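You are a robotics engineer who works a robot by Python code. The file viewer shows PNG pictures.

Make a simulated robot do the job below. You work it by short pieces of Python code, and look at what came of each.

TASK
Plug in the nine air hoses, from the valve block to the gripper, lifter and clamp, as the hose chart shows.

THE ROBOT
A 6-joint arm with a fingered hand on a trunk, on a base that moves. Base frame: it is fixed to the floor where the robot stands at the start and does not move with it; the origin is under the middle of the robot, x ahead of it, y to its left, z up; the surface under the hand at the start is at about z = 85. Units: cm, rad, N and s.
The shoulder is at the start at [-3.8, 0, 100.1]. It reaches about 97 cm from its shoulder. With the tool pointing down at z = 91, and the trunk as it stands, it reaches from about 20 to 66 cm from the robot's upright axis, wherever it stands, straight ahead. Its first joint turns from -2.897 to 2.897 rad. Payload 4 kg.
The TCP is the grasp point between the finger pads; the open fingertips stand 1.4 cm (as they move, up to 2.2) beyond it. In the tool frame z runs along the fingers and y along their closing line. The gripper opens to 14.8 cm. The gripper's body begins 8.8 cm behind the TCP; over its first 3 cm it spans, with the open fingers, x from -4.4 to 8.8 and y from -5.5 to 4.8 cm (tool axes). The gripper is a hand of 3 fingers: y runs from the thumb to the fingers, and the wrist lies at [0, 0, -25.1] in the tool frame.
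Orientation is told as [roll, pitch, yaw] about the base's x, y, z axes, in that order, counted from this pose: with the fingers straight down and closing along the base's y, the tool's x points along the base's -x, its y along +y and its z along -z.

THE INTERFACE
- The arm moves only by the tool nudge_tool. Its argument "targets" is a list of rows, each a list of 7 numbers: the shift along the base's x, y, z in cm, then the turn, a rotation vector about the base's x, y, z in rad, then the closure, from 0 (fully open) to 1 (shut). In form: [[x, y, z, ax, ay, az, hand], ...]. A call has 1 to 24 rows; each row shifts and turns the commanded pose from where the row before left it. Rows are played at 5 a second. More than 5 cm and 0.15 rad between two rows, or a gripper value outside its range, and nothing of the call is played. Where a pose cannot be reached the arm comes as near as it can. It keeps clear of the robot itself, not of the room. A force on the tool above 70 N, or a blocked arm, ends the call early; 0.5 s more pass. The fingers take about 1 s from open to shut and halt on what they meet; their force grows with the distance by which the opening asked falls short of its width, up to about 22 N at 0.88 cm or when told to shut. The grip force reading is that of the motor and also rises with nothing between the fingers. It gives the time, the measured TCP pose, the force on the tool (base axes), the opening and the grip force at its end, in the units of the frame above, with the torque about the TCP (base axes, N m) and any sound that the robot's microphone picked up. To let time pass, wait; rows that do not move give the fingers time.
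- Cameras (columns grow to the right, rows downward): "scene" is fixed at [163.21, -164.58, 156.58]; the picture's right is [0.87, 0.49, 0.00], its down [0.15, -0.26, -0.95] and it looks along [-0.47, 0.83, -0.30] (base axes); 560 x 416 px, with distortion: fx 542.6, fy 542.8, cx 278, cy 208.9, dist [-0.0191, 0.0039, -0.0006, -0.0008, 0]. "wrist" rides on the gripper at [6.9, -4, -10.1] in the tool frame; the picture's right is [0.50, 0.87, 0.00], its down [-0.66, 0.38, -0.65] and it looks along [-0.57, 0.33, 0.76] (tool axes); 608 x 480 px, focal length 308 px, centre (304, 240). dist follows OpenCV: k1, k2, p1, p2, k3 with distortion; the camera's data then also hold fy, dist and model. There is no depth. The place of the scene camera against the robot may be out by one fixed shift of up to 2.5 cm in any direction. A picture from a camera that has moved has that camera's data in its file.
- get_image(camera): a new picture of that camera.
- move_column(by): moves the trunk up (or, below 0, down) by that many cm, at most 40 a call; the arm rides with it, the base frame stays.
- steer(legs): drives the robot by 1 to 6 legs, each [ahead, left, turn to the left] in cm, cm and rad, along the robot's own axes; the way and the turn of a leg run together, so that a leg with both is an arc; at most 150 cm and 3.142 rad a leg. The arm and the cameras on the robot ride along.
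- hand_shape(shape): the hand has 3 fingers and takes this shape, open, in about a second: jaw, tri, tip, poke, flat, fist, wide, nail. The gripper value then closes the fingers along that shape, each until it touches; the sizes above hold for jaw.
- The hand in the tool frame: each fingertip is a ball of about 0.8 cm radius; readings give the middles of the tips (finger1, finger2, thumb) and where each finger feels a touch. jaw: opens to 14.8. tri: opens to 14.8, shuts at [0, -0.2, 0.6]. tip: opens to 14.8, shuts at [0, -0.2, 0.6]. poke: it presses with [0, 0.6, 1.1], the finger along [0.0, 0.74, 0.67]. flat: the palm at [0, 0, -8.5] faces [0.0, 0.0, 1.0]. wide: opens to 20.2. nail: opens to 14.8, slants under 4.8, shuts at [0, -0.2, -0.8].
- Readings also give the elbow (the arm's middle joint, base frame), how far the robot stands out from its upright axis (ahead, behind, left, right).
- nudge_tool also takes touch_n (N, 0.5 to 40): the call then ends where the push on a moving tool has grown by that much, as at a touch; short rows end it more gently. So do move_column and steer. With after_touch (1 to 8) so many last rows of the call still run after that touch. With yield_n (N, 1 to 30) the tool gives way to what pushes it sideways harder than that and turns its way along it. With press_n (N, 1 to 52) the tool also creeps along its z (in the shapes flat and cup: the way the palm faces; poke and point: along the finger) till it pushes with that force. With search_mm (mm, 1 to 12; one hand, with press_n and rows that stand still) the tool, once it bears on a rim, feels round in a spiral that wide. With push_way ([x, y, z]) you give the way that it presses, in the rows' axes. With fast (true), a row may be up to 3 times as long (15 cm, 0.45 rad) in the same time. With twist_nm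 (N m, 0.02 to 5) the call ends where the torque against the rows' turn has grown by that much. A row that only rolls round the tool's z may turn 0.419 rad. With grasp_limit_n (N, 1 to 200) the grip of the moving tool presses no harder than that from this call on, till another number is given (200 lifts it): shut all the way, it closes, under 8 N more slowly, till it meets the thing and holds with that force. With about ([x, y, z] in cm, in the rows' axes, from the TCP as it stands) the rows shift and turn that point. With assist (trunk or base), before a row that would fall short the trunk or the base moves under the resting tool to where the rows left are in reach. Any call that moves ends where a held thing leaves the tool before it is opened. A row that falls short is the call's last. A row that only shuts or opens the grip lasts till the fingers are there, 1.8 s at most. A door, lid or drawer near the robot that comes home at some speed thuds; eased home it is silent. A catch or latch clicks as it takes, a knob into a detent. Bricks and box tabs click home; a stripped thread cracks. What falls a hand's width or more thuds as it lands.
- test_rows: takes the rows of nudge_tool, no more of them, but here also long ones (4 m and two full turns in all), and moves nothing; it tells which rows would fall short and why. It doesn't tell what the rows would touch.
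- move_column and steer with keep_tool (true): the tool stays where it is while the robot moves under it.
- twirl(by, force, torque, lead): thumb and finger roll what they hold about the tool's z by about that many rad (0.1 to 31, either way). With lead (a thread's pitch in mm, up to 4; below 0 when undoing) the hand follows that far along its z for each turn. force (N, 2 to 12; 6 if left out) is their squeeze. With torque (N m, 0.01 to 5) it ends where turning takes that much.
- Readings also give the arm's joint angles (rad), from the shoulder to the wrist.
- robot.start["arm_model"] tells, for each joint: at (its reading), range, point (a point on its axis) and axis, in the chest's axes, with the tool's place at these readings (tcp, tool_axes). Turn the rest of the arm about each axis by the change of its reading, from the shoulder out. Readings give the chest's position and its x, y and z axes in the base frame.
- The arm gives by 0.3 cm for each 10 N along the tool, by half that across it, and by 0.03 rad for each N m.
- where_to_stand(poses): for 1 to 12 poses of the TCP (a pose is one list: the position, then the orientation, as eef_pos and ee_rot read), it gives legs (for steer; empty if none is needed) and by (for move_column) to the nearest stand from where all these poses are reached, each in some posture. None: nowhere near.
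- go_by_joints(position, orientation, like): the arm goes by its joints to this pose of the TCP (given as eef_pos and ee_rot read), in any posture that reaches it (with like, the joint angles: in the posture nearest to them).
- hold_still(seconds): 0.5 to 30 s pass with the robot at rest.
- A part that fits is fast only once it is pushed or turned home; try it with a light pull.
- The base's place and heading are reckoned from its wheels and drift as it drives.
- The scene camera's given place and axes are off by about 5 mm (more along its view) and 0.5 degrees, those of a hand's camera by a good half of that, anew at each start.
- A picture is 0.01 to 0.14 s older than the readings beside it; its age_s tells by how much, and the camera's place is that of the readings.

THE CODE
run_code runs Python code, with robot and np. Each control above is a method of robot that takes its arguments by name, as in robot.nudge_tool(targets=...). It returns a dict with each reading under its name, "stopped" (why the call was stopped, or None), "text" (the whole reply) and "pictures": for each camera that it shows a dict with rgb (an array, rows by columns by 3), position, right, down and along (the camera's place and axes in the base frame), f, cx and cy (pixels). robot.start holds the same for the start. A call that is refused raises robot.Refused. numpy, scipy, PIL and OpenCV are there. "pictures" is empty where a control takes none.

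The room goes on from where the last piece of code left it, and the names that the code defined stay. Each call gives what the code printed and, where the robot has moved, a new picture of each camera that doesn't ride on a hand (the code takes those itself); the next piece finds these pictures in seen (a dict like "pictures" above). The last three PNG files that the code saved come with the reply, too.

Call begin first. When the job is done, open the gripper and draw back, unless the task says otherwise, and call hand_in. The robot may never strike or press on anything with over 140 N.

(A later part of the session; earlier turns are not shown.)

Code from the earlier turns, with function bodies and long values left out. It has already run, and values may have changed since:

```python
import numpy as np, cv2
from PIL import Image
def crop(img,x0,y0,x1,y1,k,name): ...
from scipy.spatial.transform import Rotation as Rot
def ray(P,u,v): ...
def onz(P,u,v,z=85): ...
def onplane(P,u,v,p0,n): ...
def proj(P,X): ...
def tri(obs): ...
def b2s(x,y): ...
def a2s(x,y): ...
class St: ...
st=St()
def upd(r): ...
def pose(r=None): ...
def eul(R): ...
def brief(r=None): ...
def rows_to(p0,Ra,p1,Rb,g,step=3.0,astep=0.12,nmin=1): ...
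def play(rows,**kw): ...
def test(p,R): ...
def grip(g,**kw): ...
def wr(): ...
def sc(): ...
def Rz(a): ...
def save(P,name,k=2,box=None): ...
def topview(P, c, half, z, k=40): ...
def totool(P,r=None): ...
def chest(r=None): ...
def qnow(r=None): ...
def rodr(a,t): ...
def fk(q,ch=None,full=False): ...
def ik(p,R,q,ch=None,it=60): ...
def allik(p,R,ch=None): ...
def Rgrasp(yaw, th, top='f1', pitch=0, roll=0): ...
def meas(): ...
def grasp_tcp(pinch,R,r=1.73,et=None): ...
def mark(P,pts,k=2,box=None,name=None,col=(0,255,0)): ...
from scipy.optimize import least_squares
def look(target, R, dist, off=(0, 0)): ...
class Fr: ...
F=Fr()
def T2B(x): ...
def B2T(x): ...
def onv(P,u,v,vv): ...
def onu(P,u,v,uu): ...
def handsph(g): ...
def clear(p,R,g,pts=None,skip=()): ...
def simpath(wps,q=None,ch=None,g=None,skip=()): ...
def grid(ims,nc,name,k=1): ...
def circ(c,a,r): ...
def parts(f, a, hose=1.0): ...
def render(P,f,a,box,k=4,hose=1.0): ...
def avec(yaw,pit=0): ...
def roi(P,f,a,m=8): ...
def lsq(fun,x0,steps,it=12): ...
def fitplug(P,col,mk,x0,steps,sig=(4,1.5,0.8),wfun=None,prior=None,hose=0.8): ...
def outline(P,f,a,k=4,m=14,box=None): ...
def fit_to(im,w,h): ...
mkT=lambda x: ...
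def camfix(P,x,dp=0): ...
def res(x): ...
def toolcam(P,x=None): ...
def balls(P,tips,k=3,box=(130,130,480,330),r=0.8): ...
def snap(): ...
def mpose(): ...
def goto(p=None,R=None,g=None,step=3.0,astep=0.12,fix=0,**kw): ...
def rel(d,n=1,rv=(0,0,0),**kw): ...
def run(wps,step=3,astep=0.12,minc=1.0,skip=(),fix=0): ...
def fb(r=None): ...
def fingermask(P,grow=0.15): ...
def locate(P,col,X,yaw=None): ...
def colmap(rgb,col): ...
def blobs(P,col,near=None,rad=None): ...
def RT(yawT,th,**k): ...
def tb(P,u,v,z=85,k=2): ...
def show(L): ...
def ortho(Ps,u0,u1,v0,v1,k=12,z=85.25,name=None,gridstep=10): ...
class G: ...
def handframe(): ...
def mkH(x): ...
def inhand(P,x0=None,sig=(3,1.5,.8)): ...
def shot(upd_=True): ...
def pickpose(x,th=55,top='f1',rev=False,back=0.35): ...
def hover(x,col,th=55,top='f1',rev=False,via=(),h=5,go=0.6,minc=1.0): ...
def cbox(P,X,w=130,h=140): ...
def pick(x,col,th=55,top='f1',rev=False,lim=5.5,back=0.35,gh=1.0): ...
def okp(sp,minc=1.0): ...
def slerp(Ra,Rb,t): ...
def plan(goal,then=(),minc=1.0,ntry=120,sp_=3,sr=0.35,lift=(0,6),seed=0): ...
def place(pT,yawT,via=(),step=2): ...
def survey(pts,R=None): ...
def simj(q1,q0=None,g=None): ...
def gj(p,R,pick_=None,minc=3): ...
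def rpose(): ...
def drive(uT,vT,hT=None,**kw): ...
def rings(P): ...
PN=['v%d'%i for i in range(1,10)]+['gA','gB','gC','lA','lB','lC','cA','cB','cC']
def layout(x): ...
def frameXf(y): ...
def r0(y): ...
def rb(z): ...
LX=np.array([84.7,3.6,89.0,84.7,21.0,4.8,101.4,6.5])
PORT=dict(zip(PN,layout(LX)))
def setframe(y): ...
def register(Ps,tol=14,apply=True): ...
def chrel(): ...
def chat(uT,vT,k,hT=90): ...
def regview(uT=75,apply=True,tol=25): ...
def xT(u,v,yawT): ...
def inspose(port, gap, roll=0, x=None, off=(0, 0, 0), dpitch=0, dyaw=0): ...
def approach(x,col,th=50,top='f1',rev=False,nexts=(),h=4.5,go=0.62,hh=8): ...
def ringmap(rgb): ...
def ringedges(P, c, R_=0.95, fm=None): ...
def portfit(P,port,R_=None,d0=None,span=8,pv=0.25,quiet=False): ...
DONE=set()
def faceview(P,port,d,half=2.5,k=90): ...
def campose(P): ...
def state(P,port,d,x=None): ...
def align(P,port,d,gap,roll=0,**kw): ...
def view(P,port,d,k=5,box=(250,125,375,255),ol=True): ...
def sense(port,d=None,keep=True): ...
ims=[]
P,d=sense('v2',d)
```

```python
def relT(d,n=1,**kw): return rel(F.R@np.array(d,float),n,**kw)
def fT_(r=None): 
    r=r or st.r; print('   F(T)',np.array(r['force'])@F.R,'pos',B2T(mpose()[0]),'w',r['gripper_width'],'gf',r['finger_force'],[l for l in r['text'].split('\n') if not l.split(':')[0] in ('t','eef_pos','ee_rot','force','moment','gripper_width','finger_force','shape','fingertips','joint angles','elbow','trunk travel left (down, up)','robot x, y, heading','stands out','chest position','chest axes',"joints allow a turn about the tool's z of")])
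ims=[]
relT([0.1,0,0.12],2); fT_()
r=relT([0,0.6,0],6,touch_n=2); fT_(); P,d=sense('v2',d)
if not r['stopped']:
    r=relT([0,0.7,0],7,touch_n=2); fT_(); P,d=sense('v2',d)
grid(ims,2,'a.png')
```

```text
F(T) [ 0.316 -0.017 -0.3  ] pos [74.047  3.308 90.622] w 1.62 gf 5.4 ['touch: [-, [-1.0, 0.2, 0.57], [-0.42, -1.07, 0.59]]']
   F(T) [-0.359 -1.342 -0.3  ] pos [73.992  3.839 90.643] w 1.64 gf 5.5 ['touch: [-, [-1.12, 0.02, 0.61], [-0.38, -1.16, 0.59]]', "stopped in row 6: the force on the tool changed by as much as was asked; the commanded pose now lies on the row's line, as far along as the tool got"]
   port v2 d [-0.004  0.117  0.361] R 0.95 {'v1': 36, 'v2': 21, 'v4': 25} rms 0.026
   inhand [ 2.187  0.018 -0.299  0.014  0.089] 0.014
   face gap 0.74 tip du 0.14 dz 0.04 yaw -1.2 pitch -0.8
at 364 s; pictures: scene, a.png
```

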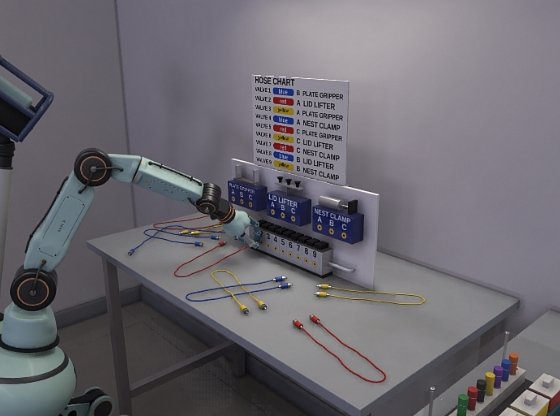

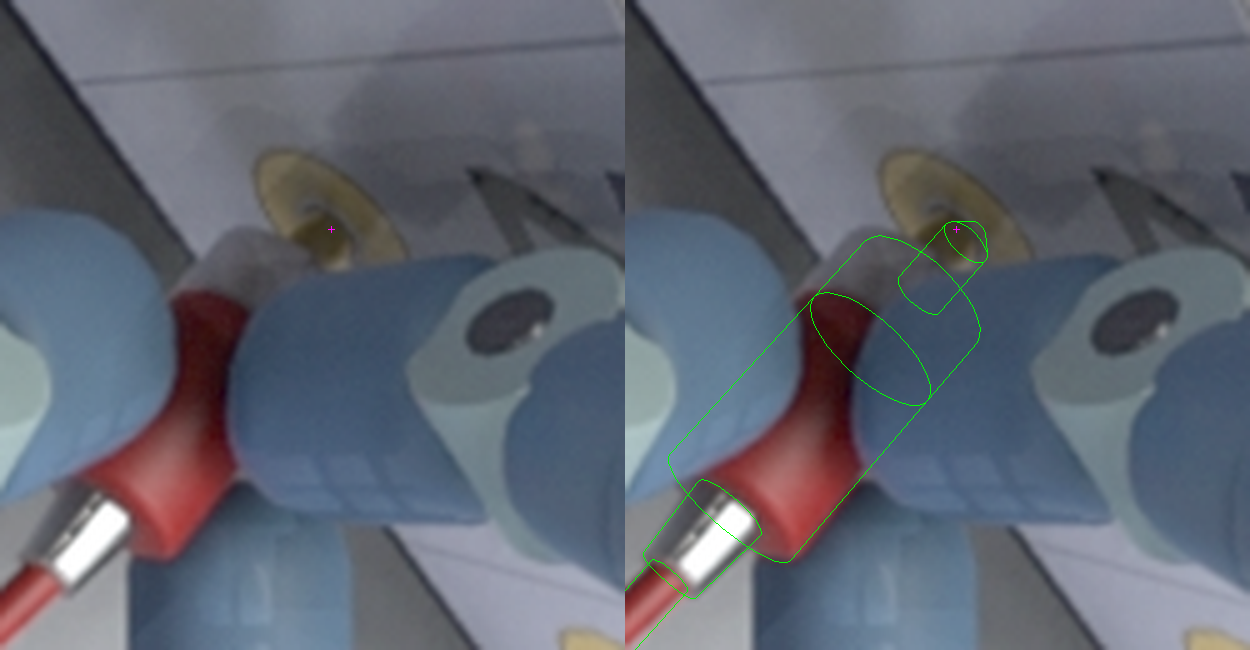

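```python
ims=[]
relT([-0.07,0,0],1); fT_()
for i in range(3):
    r=relT([0,0.25,0],3); rel([0,0,0],3); fT_(r); fT_(); P,d=sense('v2',d,keep=False); ims.append(view(P,'v2',d,k=4,ol=False))
    if -(np.array(st.r['force'])@F.R)[1]>6: break
grid(ims,3,'a.png')
```

```text
F(T) [ 0.097 -1.114 -0.2  ] pos [73.912  3.964 90.661] w 1.65 gf 5.5 ['touch: [-, [-1.12, 0.09, 0.63], [-0.34, -1.03, 0.58]]']
   F(T) [-1.087 -3.614  0.9  ] pos [73.895  4.072 90.617] w 1.65 gf 5.9 ['touch: [-, [-1.07, 0.09, 0.59], [-0.36, -1.09, 0.64]]']
   F(T) [-0.245 -3.28   0.1  ] pos [73.895  4.072 90.617] w 1.65 gf 5.7 ['mean force: [-0.75, -3.44, 0.36]', 'touch: [-, [-1.1, 0.17, 0.61], [-0.35, -1.12, 0.64]]']
   port v2 d [0.009 0.152 0.295] R 0.95 {'v1': 36, 'v2': 11, 'v4': 31} rms 0.036
   inhand [ 2.113  0.016 -0.261 -0.018  0.086] 0.02
   face gap 0.67 tip du 0.12 dz 0.13 yaw -3.1 pitch -1.0
   F(T) [ 0.431 -5.376  0.8  ] pos [73.87   4.351 90.659] w 1.66 gf 5.3 ['touch: [-, [-1.11, 0.09, 0.59], [-0.42, -1.13, 0.6]]']
   F(T) [ 0.413 -4.552  0.4  ] pos [73.87   4.351 90.659] w 1.56 gf 5.9 ['mean force: [-1.14, -4.66, 0.31]', 'touch: [-, [-1.09, 0.28, 0.51], [-0.4, -1.08, 0.54]]']
   port v2 d [-0.025  0.189  0.234] R 0.95 {'v1': 36, 'v4': 36} rms 0.039
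   inhand [ 2.022 -0.023 -0.329 -0.007  0.093] 0.019
   face gap 0.57 tip du 0.09 dz 0.12 yaw -2.4 pitch -0.6
   F(T) [ 0.623 -1.903 -0.2  ] pos [73.833  4.63  90.667] w 1.52 gf 5.5 ['touch: [-, [-1.11, 0.14, 0.7], [-0.48, -0.98, 0.63]]']
   F(T) [ 0.632 -2.315  0.   ] pos [73.833  4.63  90.667] w 1.48 gf 5.8 ['mean force: [-0.54, -3.05, 0.25]', 'touch: [-, [-1.08, 0.11, 0.79], [-0.34, -1.02, 0.67]]']
   port v2 d [0.033 0.222 0.267] R 0.95 {'v1': 36, 'v4': 36} rms 0.044
   inhand [ 1.779  0.    -0.459  0.027  0.22 ] 0.018
   face gap 0.52 tip du -0.05 dz 0.32 yaw -0.5 pitch 6.7
at 369 s; pictures: scene, a.png
```

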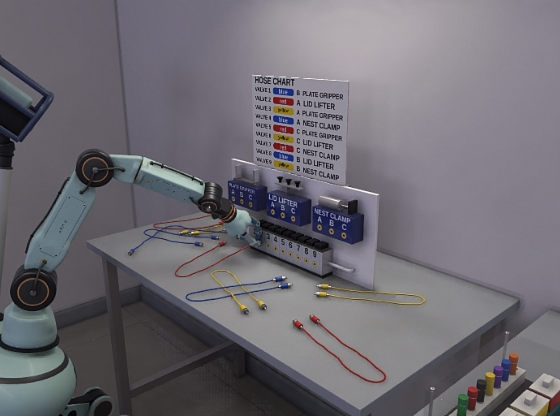

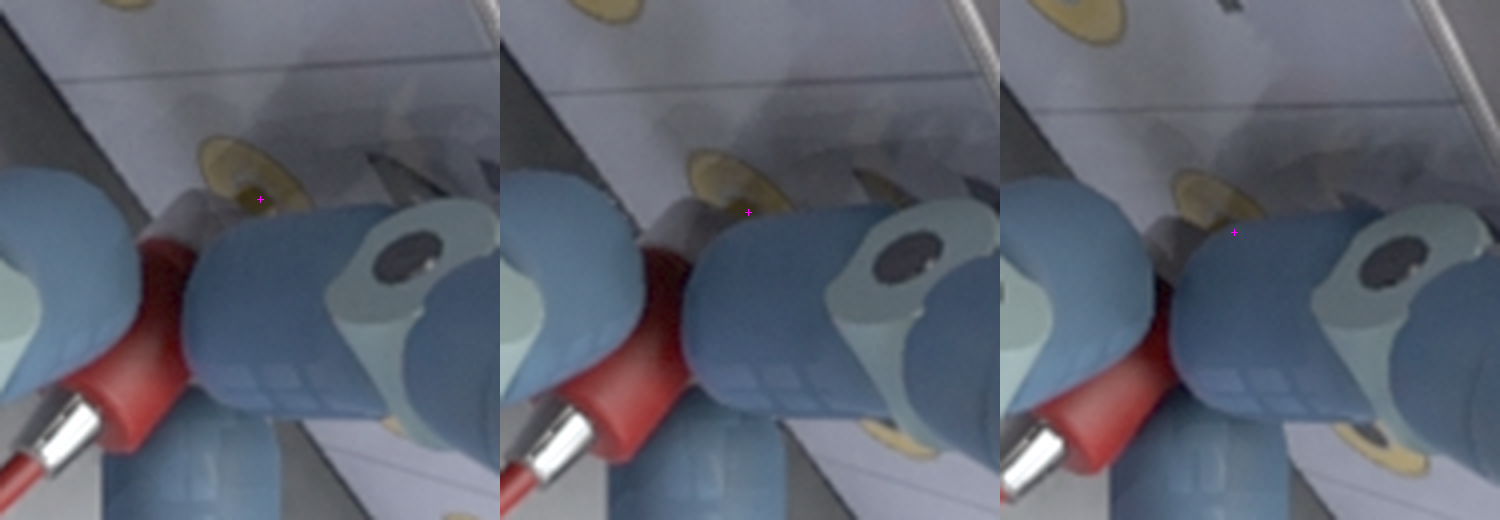

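```python
ims=[]
r=relT([0,-0.5,0],3); fT_(); P,d=sense('v2',d,keep=False); ims.append(view(P,'v2',d,k=4,ol=False))
r=relT([0,-0.8,0],4); fT_(); P,d=sense('v2',d,keep=False); ims.append(view(P,'v2',d,k=4,ol=False))
grid(ims,3,'a.png')
```

```text
F(T) [0.605 0.061 1.   ] pos [73.977  4.234 90.565] w 1.17 gf 3.0 ['touch: [-, [-1.07, 0.09, 1.4], [-0.46, -0.85, 0.95]]']
   port v2 d [0.053 0.185 0.296] R 0.95 {'v1': 36, 'v4': 36} rms 0.036
   inhand [ 2.375  0.005 -0.967  0.     0.623] 0.031
   face gap 0.71 tip du 0.11 dz 1.00 yaw -1.9 pitch 29.8
   F(T) [ 0.377 -0.623  0.1  ] pos [73.913  3.499 90.585] w 1.07 gf 3.1 ['touch: [-, [-0.9, 0.03, 1.3], [-0.5, -1.18, 1.46]]']
   port v2 d [0.049 0.16  0.299] R 0.95 {'v1': 36, 'v2': 16, 'v4': 20} rms 0.025
   inhand [ 3.093  0.019 -1.573 -0.033  0.348] 0.049
   face gap 0.50 tip du 0.24 dz -0.27 yaw -3.8 pitch 14.0
at 372 s; pictures: scene, a.png
```

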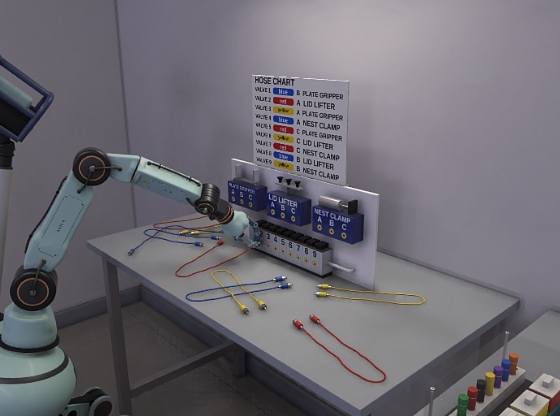

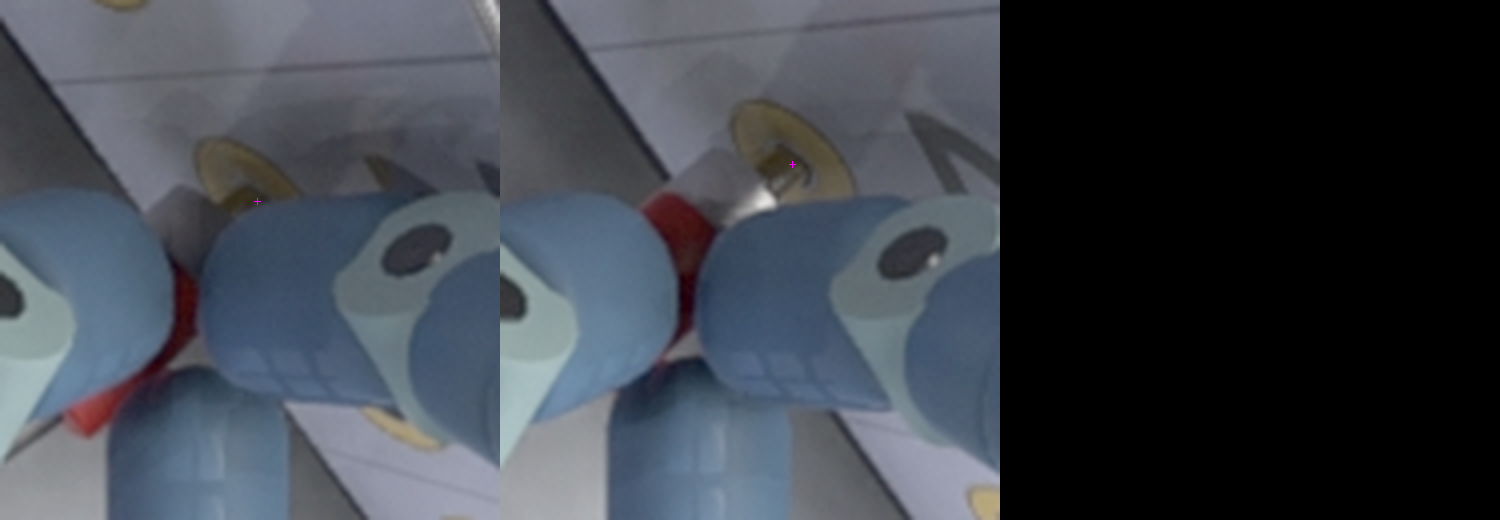

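```python
grip(0.72); rel([0,0,0],2); fb()
P=snap(); d=portfit(P,'v2',0.92,d,pv=0.08)
def mkP(port,d): return lambda x:(T2B(PORT[port]+d+[x[3],0,x[4]])-F.R@avec(np.pi/2+x[1],x[2])*x[0],F.R@avec(np.pi/2+x[1],x[2]))
def seatfit(P,port,d,col,x0=(0.4,0,0.1,0,0)):
    x,e=fitplug(P,col,mkP(port,d),x0,[.03,.02,.02,.03,.03],sig=(4,1.5,.8),wfun=fingermask(P,0.05),prior=lambda x:np.array([x[3]/0.015,x[4]/0.015]),hose=0.6)
    print('   seat: gap %.2f yaw %.1f pitch %.1f off %.2f %.2f e %.3f'%(x[0],np.degrees(x[1]),np.degrees(x[2]),x[3],x[4],e)); return x
xs=seatfit(P,'v2',d,'r')
def bright(P):
    Q=dict(P); Q['rgb']=np.clip((P['rgb']/255.)**0.65*255*1.05,0,255).astype(np.uint8); return Q
box=(220,100,400,280)
Image.fromarray(np.hstack([mark(bright(P),[],4,box),outline(bright(P),*mkP('v2',d)(xs),k=4,box=box)])).save('a.png')
```

```text
r [2.787 2.821 2.86 ] z [0.56 0.62 0.58] w 4.1 gf 0.0 F [0.3, -0.8, 0.2] touch None [] None
   port v2 d [0.049 0.161 0.235] R 0.95 {'v1': 36, 'v2': 18, 'v3': 26, 'v4': 36} rms 0.027
   seat: gap 0.65 yaw -1.6 pitch 13.1 off 0.00 0.00 e 0.012
at 374 s; pictures: scene, a.png
```

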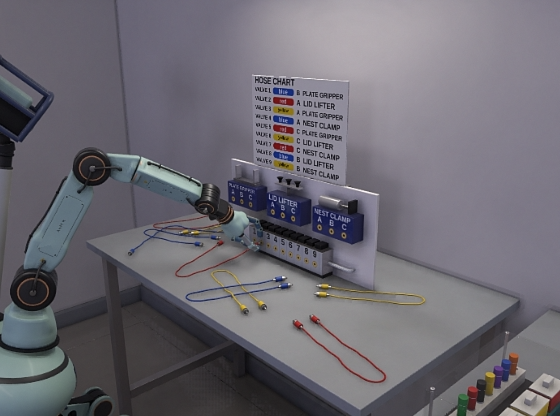

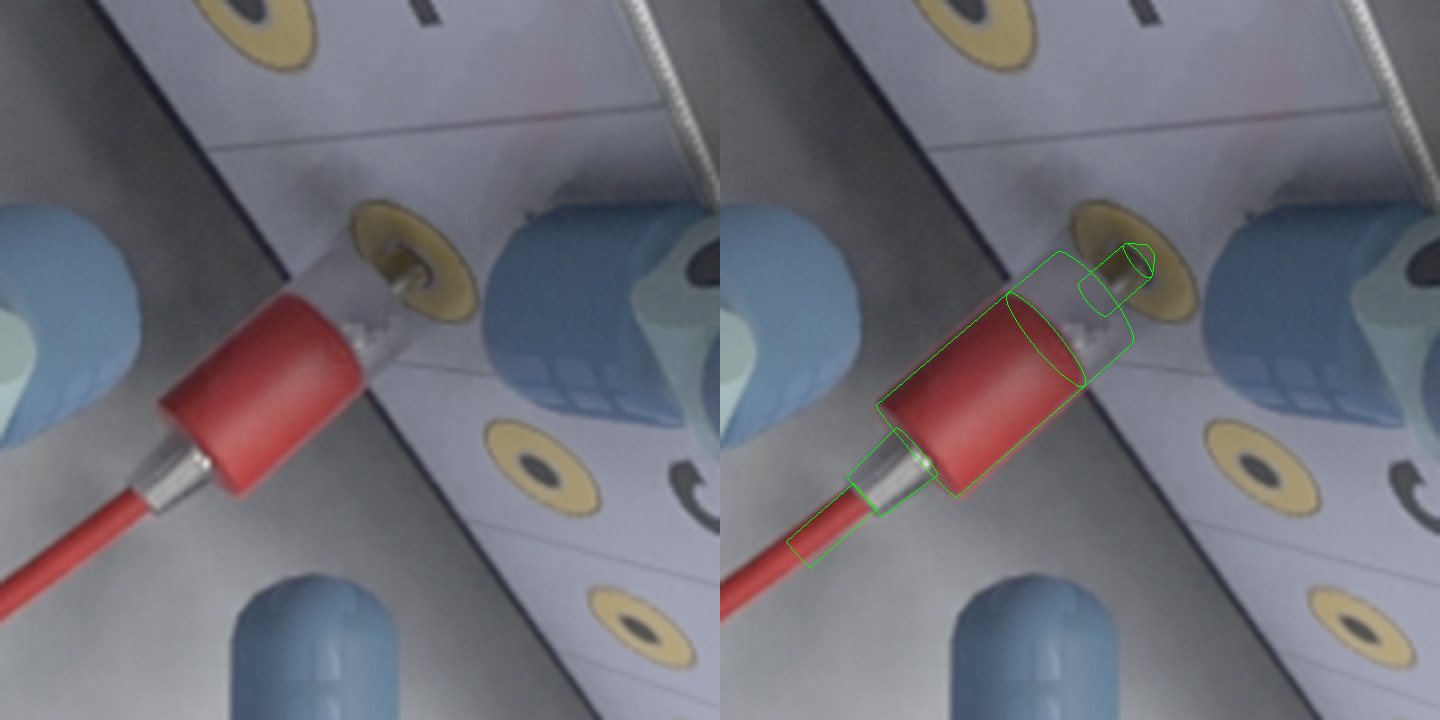

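```python
def plugdist(p,R,g,caps):
    H,n=handsph(g); C=B2T(p+H[:,:3]@R.T); best=(99,)
    for A,B_,rad in caps:
        t=np.clip((C-A)@(B_-A)/np.dot(B_-A,B_-A),0,1); D=np.linalg.norm(C-(A+np.outer(t,B_-A)),axis=1)-H[:,3]-rad
        best=min(best,(round(float(D.min()),2),n[D.argmin()]))
    return best
def coax(port,d,back,th=78,top='f1',roll=0,dz=0,du=0):
    R=F.R@Rz(np.pi/2)@rodr(np.array([1.,0,0]),np.radians(roll))@Rgrasp(0,np.radians(th),top)
    return T2B(PORT[port]+d+[du,-back,dz])-R@np.array([0,0,0.55]),R
f,a=mkP('v2',d)(xs); caps=[(B2T(f-a*0.6),B2T(f-a*2.2),0.75),(B2T(f-a*2.2),B2T(f-a*4.5),0.3)]
pt,Rt=campose(P); p1,R1=coax('v2',d,2.8,78,dz=-0.4)
for t in np.linspace(0,1,6): print(plugdist(pt+(p1-pt)*t,slerp(Rt,R1,t),0.72,caps),clear(pt+(p1-pt)*t,slerp(Rt,R1,t),0.72))
print(simpath([(p1,R1)]))
```

```text
(1.09, 'tip2') (-0.37, 'tip0', 'valve')
(1.0, 'tip2') (-0.13, 'tip0', 'valve')
(0.97, 'tip2') (0.13, 'tip0', 'valve')
(0.98, 'tip2') (0.43, 'tip0', 'valve')
(1.05, 'tip2') (0.75, 'tip0', 'valve')
(1.14, 'tip2') (0.93, 'kn2', 'table')
{'q': array([ 0.45,  0.29,  2.01,  2.52,  0.86, -1.65]), 'maxstep': 0.28, 'margin': 0.34, 'err': 0.01, 'min5': 0.38, 'cl': (-0.28, 'tip0', 'valve')}
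at 374 s; pictures: none, as the robot has not moved
```

```python
def relto(P,p,R,step=0.6,astep=0.05,**kw):
    pt,Rt=campose(P); dp=p-pt; rv=Rot.from_matrix(R@Rt.T).as_rotvec()
    n=max(2,int(np.ceil(max(np.linalg.norm(dp)/step,np.linalg.norm(rv)/astep))))
    return rel(dp,min(n,24),rv,**kw)
relT([0,-0.5,-0.2],2); P=snap()
r=relto(P,p1,R1,touch_n=3); fT_()
P=snap(); d2=portfit(P,'v2',0.92,d,pv=0.15); xs=seatfit(P,'v2',d2,'r',xs)
f,a=mkP('v2',d2)(xs); pt,Rt=campose(P); print('sleeve point in tool',Rt.T@(f-a*2.15-pt))
Image.fromarray(outline(bright(P),f,a,k=2,box=(0,0,608,480))).save('a.png')
S=sc(); save(S,'c.png',7,(170,190,310,290))
```

```text
F(T) [ 0.807  0.842 -0.1  ] pos [74.063  3.235 88.919] w 4.09 gf 0.1 []
   port v2 d [ 0.089 -0.002  0.188] R 0.95 {'v1': 36, 'v2': 17, 'v3': 31, 'v4': 36} rms 0.016
   seat: gap 0.66 yaw -3.8 pitch 10.0 off 0.01 -0.01 e 0.017
sleeve point in tool [ 0.03  -0.316  0.59 ]
at 377 s; pictures: scene, a.png, c.png
```

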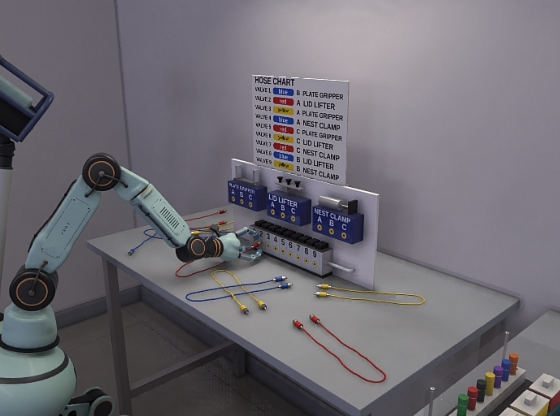

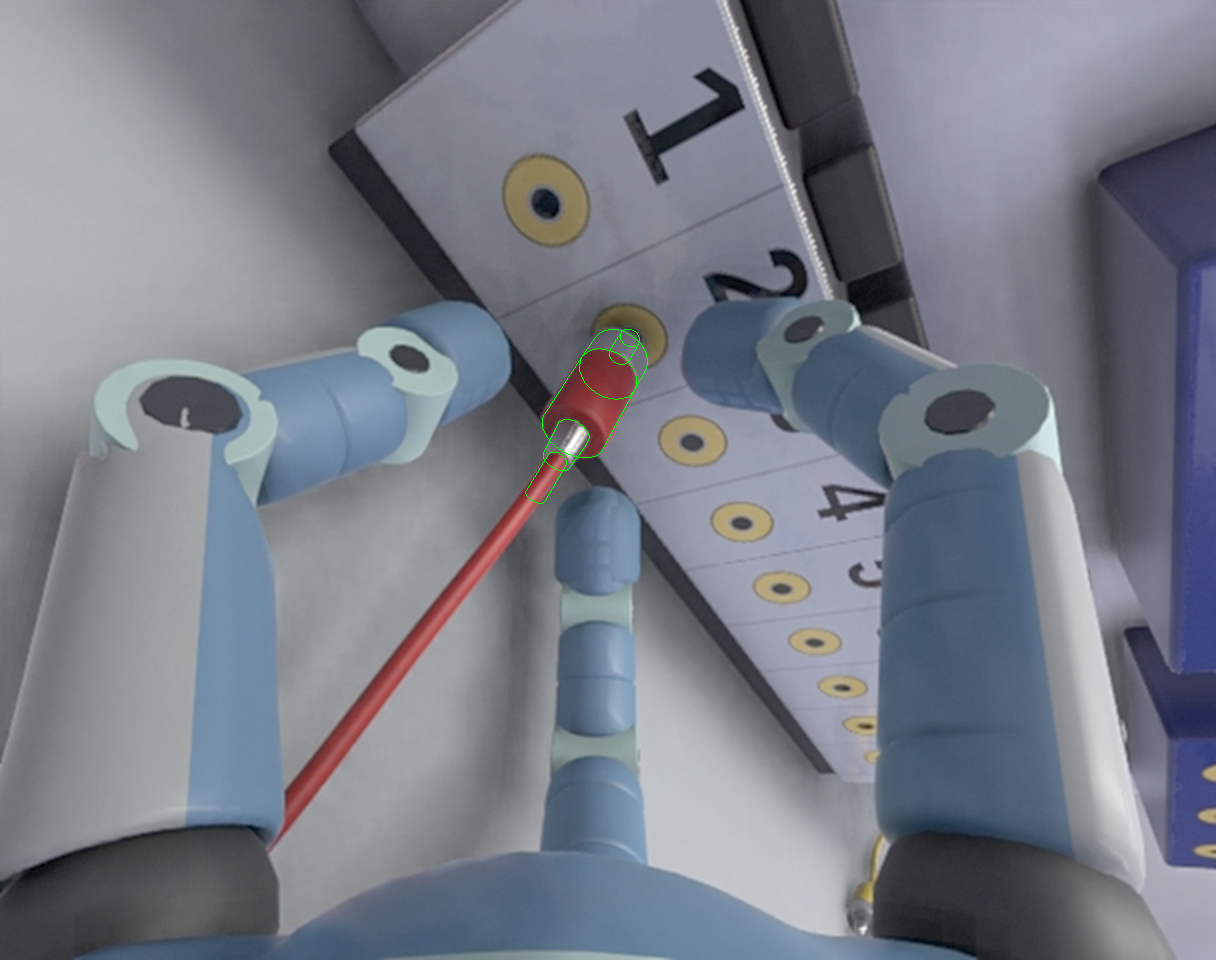

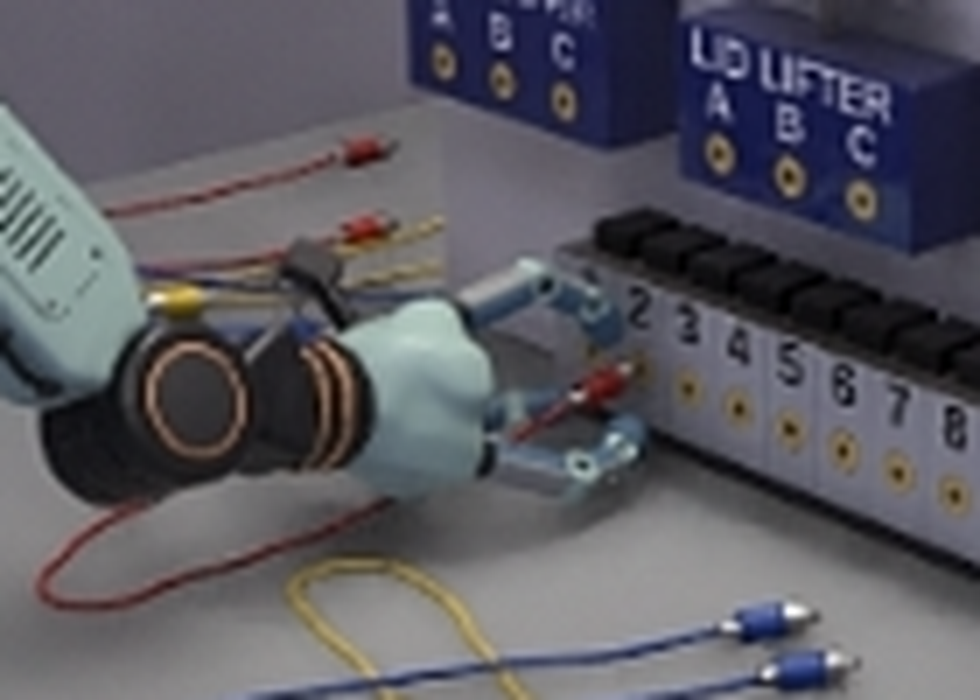

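```python
d=d2; ims=[]
def pic(k=3,box=(220,110,400,290)):
    P=snap(); ims.append(mark(bright(P),[],k,box)); return P
grip(1.0,grasp_limit_n=6); fb(); P=pic()
p1,R1=coax('v2',d,2.8,78,dz=0); r=relto(P,p1,R1,step=0.15); fT_()
rel([0,0,0],4,grasp_limit_n=22); fb(); pic()
for i in range(6):
    r=relT([0,0.25,0],3); fT_(r)
    if i in (1,3,5): pic()
    if -(np.array(st.r['force'])@F.R)[1]>18 or 'click' in r['text']: pic(); break
grid(ims,3,'a.png')
```

```text
r [1.166 1.568 1.281] z [0.63 0.6  0.64] w 1.11 gf 5.8 F [0.3, -0.5, 0.5] touch [[0.53, 0.39, 0.77], [-0.89, 0.5, 0.5], [-0.17, -0.79, 0.64]] [] None
   F(T) [ 0.404 -0.719 -0.9  ] pos [73.897  3.075 89.249] w 1.12 gf 4.2 ['touch: [[0.56, 0.33, 0.8], [-0.87, 0.41, 0.47], [-0.19, -0.85, 0.52]]']
r [0.971 1.46  1.141] z [0.52 0.52 0.49] w 1.23 gf 19.6 F [0.4, 1.0, 0.2] touch [[0.34, 0.32, 0.57], [-0.89, 0.38, 0.41], [-0.08, -0.68, 0.47]] [] None
   F(T) [-0.289 -2.359  0.1  ] pos [73.862  3.214 89.216] w 1.22 gf 21.9 ['touch: [[0.34, 0.35, 0.56], [-0.95, 0.35, 0.35], [-0.15, -0.73, 0.54]]']
   F(T) [ 0.097 -3.394  1.4  ] pos [73.94   3.402 89.28 ] w 1.22 gf 21.8 ['touch: [[0.37, 0.24, 0.58], [-0.88, 0.36, 0.37], [-0.12, -0.69, 0.49]]']
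   F(T) [-0.709 -7.657  0.2  ] pos [74.     3.577 89.249] w 1.23 gf 21.7 ['touch: [[0.45, 0.29, 0.61], [-0.9, 0.42, 0.44], [-0.15, -0.72, 0.46]]']
   F(T) [ -0.419 -10.998   0.   ] pos [73.839  3.706 89.193] w 1.23 gf 22.2 ['touch: [[0.41, 0.36, 0.62], [-0.94, 0.44, 0.34], [-0.07, -0.72, 0.5]]']
   F(T) [-0.805 -9.963  1.   ] pos [73.839  4.014 89.293] w 1.26 gf 21.8 ['touch: [[0.45, 0.29, 0.59], [-1.0, 0.38, 0.33], [-0.08, -0.68, 0.43]]', 'heard: snap']
   F(T) [ -0.016 -11.717   1.5  ] pos [73.794  4.169 89.242] w 1.26 gf 22.3 ['touch: [[0.39, 0.4, 0.6], [-1.01, 0.36, 0.38], [-0.12, -0.59, 0.41]]']
at 387 s; pictures: scene, a.png
```

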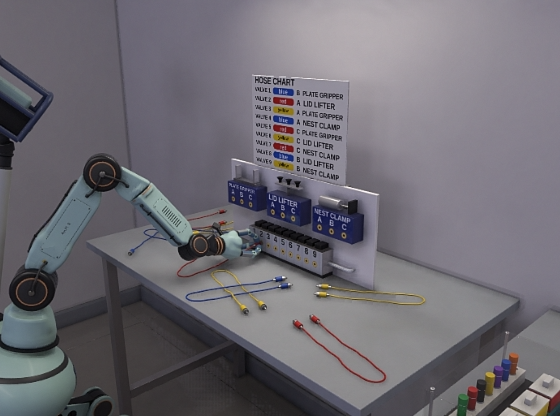

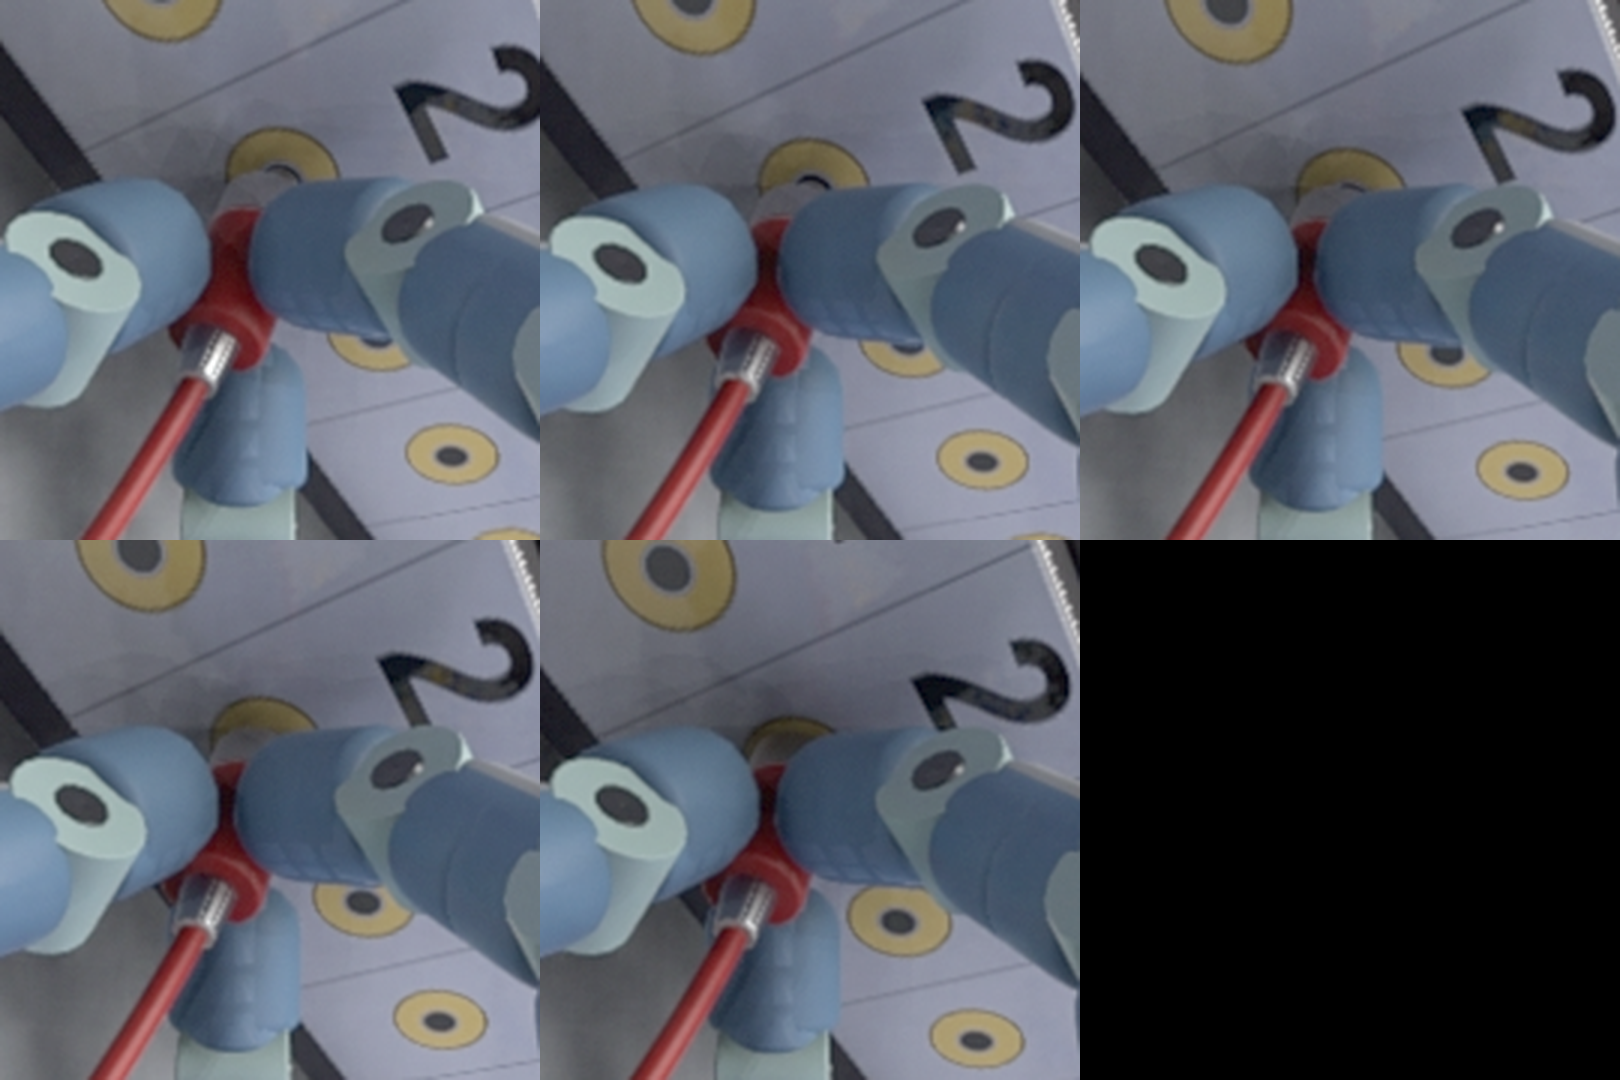

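```python
ims=[]
for i in range(2):
    r=relT([0,0.2,0],3); fT_(r)
    if -(np.array(st.r['force'])@F.R)[1]>16: break
pic()
for i in range(7):
    r=relT([0,-0.25,0],2); fT_(r)
    if (np.array(st.r['force'])@F.R)[1]>3: break
pic()
relT([0,0.2,0],2)
grip(0.75); P=pic(); d2=portfit(P,'v2',0.92,d,pv=0.15); xs=seatfit(P,'v2',d2,'r',(0.05,0,0,0,0))
grid(ims,3,'a.png')
```

```text
F(T) [ -1.076 -16.568   1.4  ] pos [73.836  4.168 89.326] w 1.32 gf 22.2 ['touch: [[0.37, 0.25, 0.59], [-0.98, 0.39, 0.4], [-0.11, -0.72, 0.36]]']
   F(T) [ -0.314 -10.244   0.8  ] pos [73.889  4.173 89.285] w 1.29 gf 21.6 ['touch: [[0.34, 0.27, 0.57], [-0.9, 0.38, 0.39], [-0.12, -0.71, 0.37]]']
   F(T) [ 0.816 -5.271  1.1  ] pos [73.869  4.126 89.252] w 1.29 gf 21.9 ['touch: [[0.35, 0.29, 0.63], [-0.87, 0.52, 0.43], [-0.12, -0.64, 0.42]]']
   F(T) [ 0.307 -0.745  1.9  ] pos [73.882  4.072 89.313] w 1.25 gf 21.3 ['touch: [[0.42, 0.4, 0.61], [-0.89, 0.48, 0.46], [-0.08, -0.74, 0.46]]']
   F(T) [-0.062  6.306  1.1  ] pos [73.776  4.004 89.282] w 1.27 gf 21.5 ['touch: [[0.42, 0.38, 0.56], [-0.91, 0.5, 0.44], [-0.13, -0.71, 0.39]]']
   port v2 d [-0.058  0.03   0.094] R 0.95 {'v1': 36, 'v2': 21, 'v3': 36, 'v4': 36} rms 0.041
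   seat: gap 0.09 yaw -0.2 pitch 3.5 off 0.00 -0.00 e 0.023
at 394 s; pictures: scene, a.png
```

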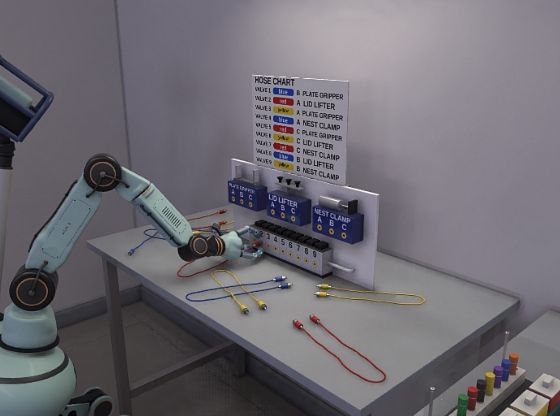

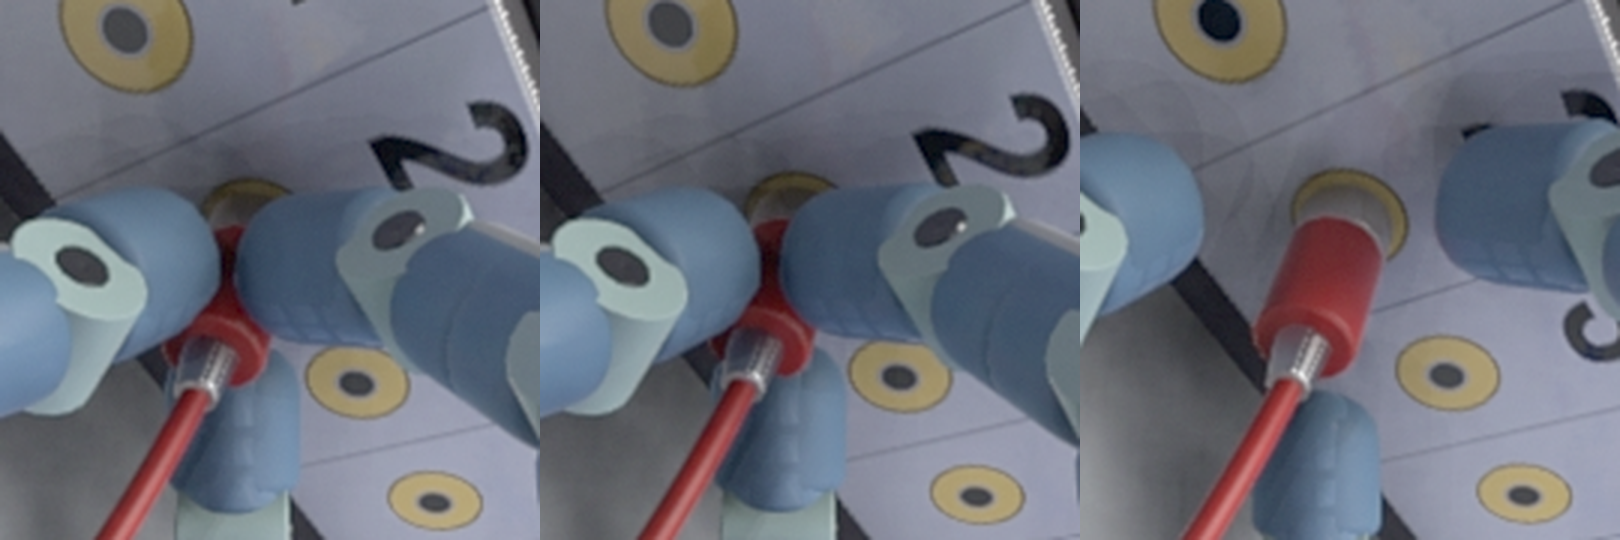

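```python
DONE.add('v2')
relT([0,-1.5,1.0],3); relT([0,-4,5],4); relT([0,-4,6],3); fT_()
def survey2(us=(35,55,75),v=-8,z=108,name='a.png',ext=(14,100,-36,36),k=13):
    Ps=[]
    for u in us:
        p,h=rpose(); ur=B2T(p)[0]; yw=np.degrees(np.arctan2(v+60,u-ur))
        R=RT(yw,-8,top='f2'); pp=T2B([u,v,z])
        sp=simpath([(pp,R)])
        if okp(sp,2.5): run([(pp,R)])
        else: gj(pp,R,lambda q:q[4]>0)
        if st.g!=0: grip(0)
        Ps.append(snap())
    im=ortho(Ps,*ext,k=k); PL=[]
    for c in 'ryb':
        for P in Ps:
            for X in blobs(P,c):
                XT=B2T(X)
                if XT[1]>4.5 and 51<XT[0]<118: continue
                x,e=locate(P,c,X); dist=np.linalg.norm(X-P['position'])
                if e<0.15: PL.append((dist+100*e,c,x,e))
    out=[]
    for t in sorted(PL,key=lambda t:t[0]):
        if all(np.linalg.norm(t[2][:2]-o[2][:2])>1.3 for o in out): out.append(t)
    for t in sorted(out,key=lambda t:t[1]): print(t[1],end=' '); show([t[2:]])
    Image.fromarray(im).save(name); return Ps
Ps=survey2((32,55,80),v=-16,z=112)
```

```text
F(T) [-0.281 -0.491 -0.1  ] pos [ 73.938  -5.409 101.323] w 3.74 gf 0.0 []
Traceback (most recent call last):
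  File "code60", line 27, in <module>
    Ps=survey2((32,55,80),v=-16,z=112)
  File "code60", line 11, in survey2
    else: gj(pp,R,lambda q:q[4]>0)
          ~~^^^^^^^^^^^^^^^^^^^^^^
  File "code39", line 10, in gj
    sols=sorted(sols,key=lambda q:np.abs(q-q0).sum()); assert sols,'no ik'
                                                              ^^^^
AssertionError: no ik
at 397 s; pictures: scene
```

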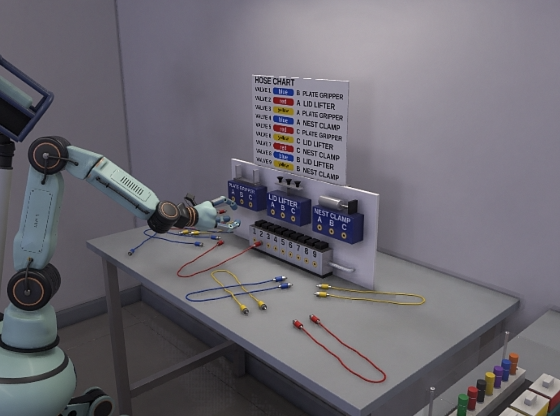

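```python
def RC(yawT,th): return RT(yawT,th,top='f2')@Rz(np.pi)
def survey2(pts,name='a.png',ext=(14,100,-36,36),k=13,th=45):
    Ps=[]
    for u,v,z in pts:
        p,h=rpose(); ur=B2T(p)[0]; yw=np.degrees(np.arctan2(v+60,u-ur))
        R=RC(yw,th); pp=T2B([u,v,z])
        sp=simpath([(pp,R)])
        if okp(sp,2.5): run([(pp,R)])
        else: gj(pp,R,lambda q:q[4]>0 and abs(q[3])<1.6)
        if st.g!=0: grip(0)
        Ps.append(snap())
    im=ortho(Ps,*ext,k=k); PL=[]
    for c in 'ryb':
        for P in Ps:
            for X in blobs(P,c):
                XT=B2T(X)
                if XT[1]>4.5 and 51<XT[0]<118: continue
                try: x,e=locate(P,c,X)
                except Exception: continue
                dist=np.linalg.norm(X-P['position'])
                if e<0.15: PL.append((dist+100*e,c,x,e))
    out=[]
    for t in sorted(PL,key=lambda t:t[0]):
        if all(np.linalg.norm(t[2][:2]-o[2][:2])>1.3 for o in out): out.append(t)
    for t in sorted(out,key=lambda t:t[1]): print(t[1],end=' '); show([t[2:]])
    Image.fromarray(im).save(name); return Ps
relT([0,-5,5],3)
Ps=survey2([(75,-9,112),(52,-9,112),(34,6,112)])
```

```text
b T [94.29 -4.16] yawT 62.4 e 0.101
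y T [107.47   2.14] yawT -141.9 e 0.004
y T [110.41  -2.05] yawT -147.8 e 0.004
y T [149.58  44.57] yawT -162.7 e 0.081
y T [151.87  44.83] yawT -120.1 e 0.108
at 400 s; pictures: scene, a.png
```

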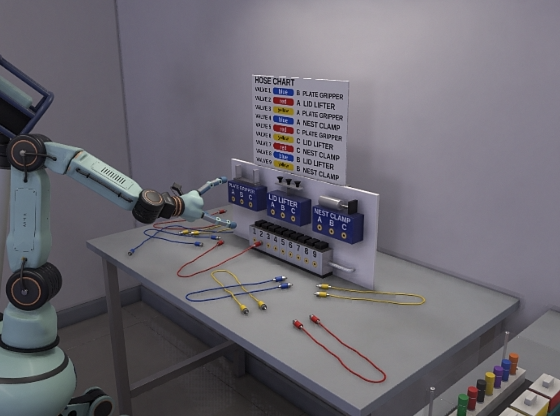

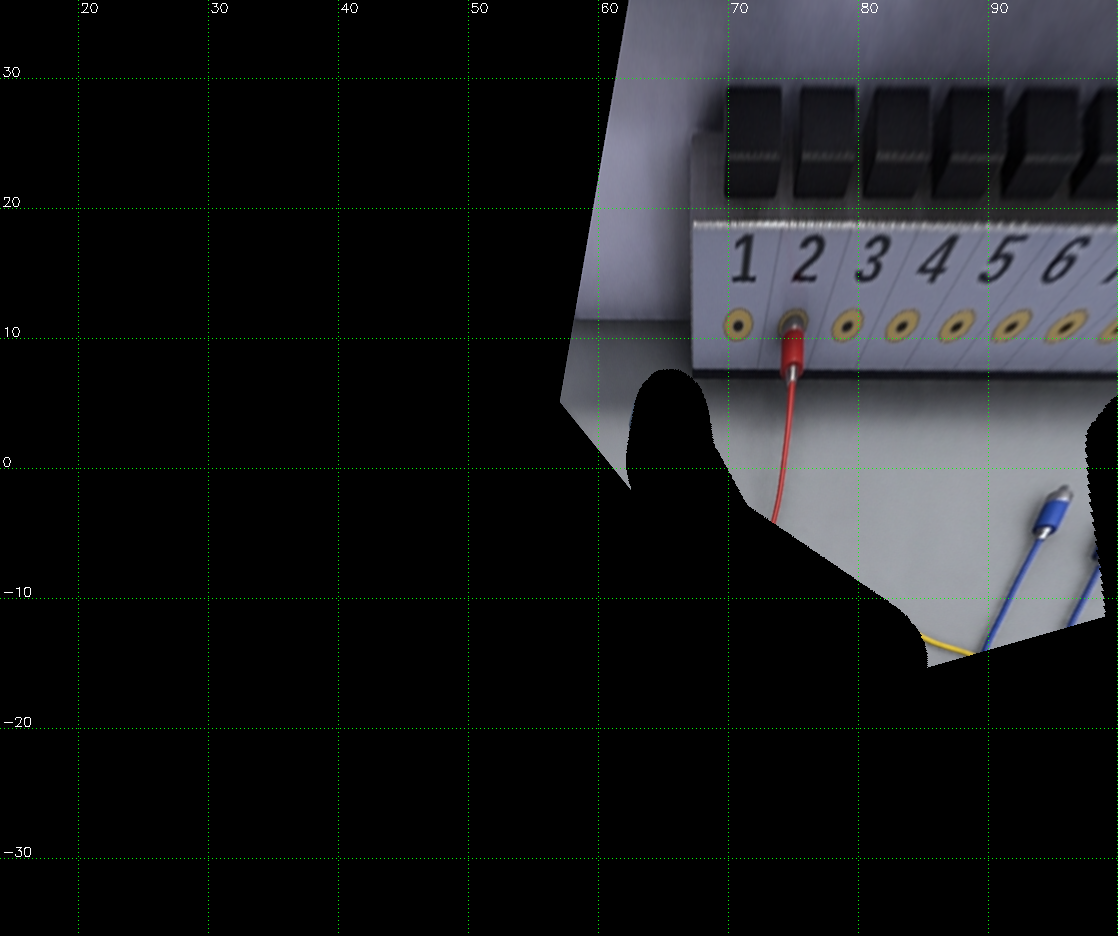

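```python
print(st.r['text']); print(len(Ps),[B2T(P['p']) for P in Ps])
R=RC(70,45); pp=T2B([75,-9,112]); print(R,np.linalg.det(R)); print(simpath([(pp,R)])); print(allik(pp,R)); print(qnow())
```

```text
t: 400.0
eef_pos: [65.08, -27.57, 105.46]
ee_rot: [1.166, 1.012, -0.613]
force: [0.1, 0.3, -0.4]
moment: [0.02, 0.01, 0.0]
gripper_width: 14.76
finger_force: 0.1
shape: jaw
fingertips: [[7.14, 4.1, 0.63], [-7.19, 4.17, 0.58], [0.09, -8.19, 0.54]]
joint angles: [0.724, -0.227, 0.0, 2.187, 2.004, 0.827, -1.098]
elbow: [31.62, -66.62, 126.43]
out of reach, approached as far as the arm can: row 1 (row 1: the arm would meet the robot's body; short by 2.9 cm and 0.07 rad)
joints allow a turn about the tool's z of: [4.014, -1.745]
trunk travel left (down, up): [-4.6, 27.1]
robot x, y, heading: [33.54, -70.68, 1.299]
stands out: [53.1, 31.4, 35.6, 27.2]
chest position: [32.35, -75.44, 89.68]
chest axes: [[0.2596, 0.936, -0.2375], [-0.9636, 0.2673, 0.0], [0.0635, 0.2289, 0.9714]]
3 [array([ 73.838,  -9.967, 105.46 ]), array([ 73.847,  -9.964, 105.46 ]), array([ 73.838,  -9.967, 105.46 ])]
[[ 0.762  0.503  0.408]
 [ 0.211 -0.789  0.577]
 [ 0.612 -0.354 -0.707]] 0.9999999999999999
{'q': array([ 0.5 , -0.21,  1.57,  0.26,  0.79,  1.89]), 'maxstep': 0.22, 'margin': 0.38, 'err': 0.0, 'min5': 0.35, 'cl': (9.67, 'tip2', 'gtop')}
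[array([ 0.499, -0.207,  1.572,  0.256,  0.79 ,  1.893])]
[ 0.724 -0.227  2.187  2.004  0.827 -1.098]
at 400 s; pictures: none, as the robot has not moved
```

```python
def play(rows,**kw):
    for i in range(0,len(rows),24):
        r=upd(robot.nudge_tool(targets=rows[i:i+24],**kw))
        assert 'out of reach' not in r['text'], [l for l in r['text'].split('\n') if 'out of reach' in l]
        if r['stopped']: 
            print('STOP',r['stopped']); break
    return r
def rel(d,n=1,rv=(0,0,0),**kw):
    r=upd(robot.nudge_tool(targets=[list(map(float,np.r_[np.array(d)/n,np.array(rv)/n,st.g]))]*n,**kw))
    assert 'out of reach' not in r['text'], [l for l in r['text'].split('\n') if 'out of reach' in l]
    return r
def testwps(wps):
    p0,Ra=mpose(); rows=[]
    for p,R in wps:
        rows.append(list(map(float,np.r_[p-p0,Rot.from_matrix(R@Ra.T).as_rotvec(),st.g]))); p0,Ra=np.array(p,float),R
    return robot.test_rows(targets=rows)['text']
def run(wps,step=3,astep=0.12,minc=1.0,skip=(),fix=0):
    sp=simpath(wps,skip=skip)
    assert sp['err']<0.3 and sp['margin']>0.02 and sp['maxstep']<0.7 and sp['cl'][0]>minc, sp
    t=testwps(wps); assert t.startswith('every row is in reach'),t
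    for i,(p,R) in enumerate(wps):
        r=goto(p,R,step=step,astep=astep,fix=fix if i==len(wps)-1 else 0)
        assert not r['stopped'], r['text']
    return sp
for pT in ([75,-9,112],[75,-5,108],[70,-3,106],[52,-3,108]):
    print(pT,testwps([(T2B(pT),RC(70,45))]),simpath([(T2B(pT),RC(70,45))]))
print(testwps([(T2B([74,-8,100]),pose()[1])]))
```

```text
[75, -9, 112] would fall short: row 1 (row 1: the arm would meet the robot's body; short by 6.8 cm and 1.361 rad; another posture of the arm reaches the last pose; with assist the robot looks for a place from which the rows are in reach)
fingertips at the last pose, as now bent (base frame): [[74.1, -28.3, 114.7], [63.3, -31.3, 105.9], [62.5, -20.1, 114.7]] {'q': array([ 0.5 , -0.21,  1.57,  0.26,  0.79,  1.89]), 'maxstep': 0.22, 'margin': 0.38, 'err': 0.0, 'min5': 0.35, 'cl': (9.67, 'tip2', 'gtop')}
[75, -5, 108] would fall short: row 1 (row 1: the arm would meet the robot's body; short by 5.7 cm and 1.361 rad; another posture of the arm reaches the last pose; with assist the robot looks for a place from which the rows are in reach)
fingertips at the last pose, as now bent (base frame): [[75.2, -24.5, 110.7], [64.3, -27.5, 101.9], [63.6, -16.3, 110.7]] {'q': array([ 0.43, -0.12,  1.57,  0.19,  0.68,  1.96]), 'maxstep': 0.24, 'margin': 0.39, 'err': 0.0, 'min5': 0.29, 'cl': (5.66, 'tip2', 'gtop')}
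[70, -3, 106] would fall short: row 1 (row 1: the arm would meet the robot's body; short by 8.0 cm and 1.361 rad; another posture of the arm reaches the last pose; with assist the robot looks for a place from which the rows are in reach)
fingertips at the last pose, as now bent (base frame): [[70.9, -21.2, 108.7], [60.0, -24.2, 99.9], [59.3, -13.0, 108.7]] {'q': array([ 0.26, -0.11,  1.61, -0.03,  0.63,  2.22]), 'maxstep': 0.36, 'margin': 0.38, 'err': 0.01, 'min5': 0.19, 'cl': (3.15, 'tip2', 'grip')}
[52, -3, 108] would fall short: row 1 (row 1: the arm would meet the robot's body; short by 23.1 cm and 1.361 rad; another posture of the arm reaches the last pose; with assist the robot looks for a place from which the rows are in reach)
fingertips at the last pose, as now bent (base frame): [[53.5, -16.5, 110.7], [42.7, -19.5, 101.9], [41.9, -8.3, 110.7]] {'q': array([-0.28, -0.11,  1.56,  2.51, -0.87, -0.19]), 'maxstep': 0.16, 'margin': 0.35, 'err': 0.01, 'min5': 0.04, 'cl': (8.37, 'tip0', 'grip')}
every row is in reach
fingertips at the last pose, as now bent (base frame): [[66.3, -23.5, 108.1], [72.6, -27.8, 96.0], [58.8, -24.1, 96.1]]
at 400 s; pictures: scene
```

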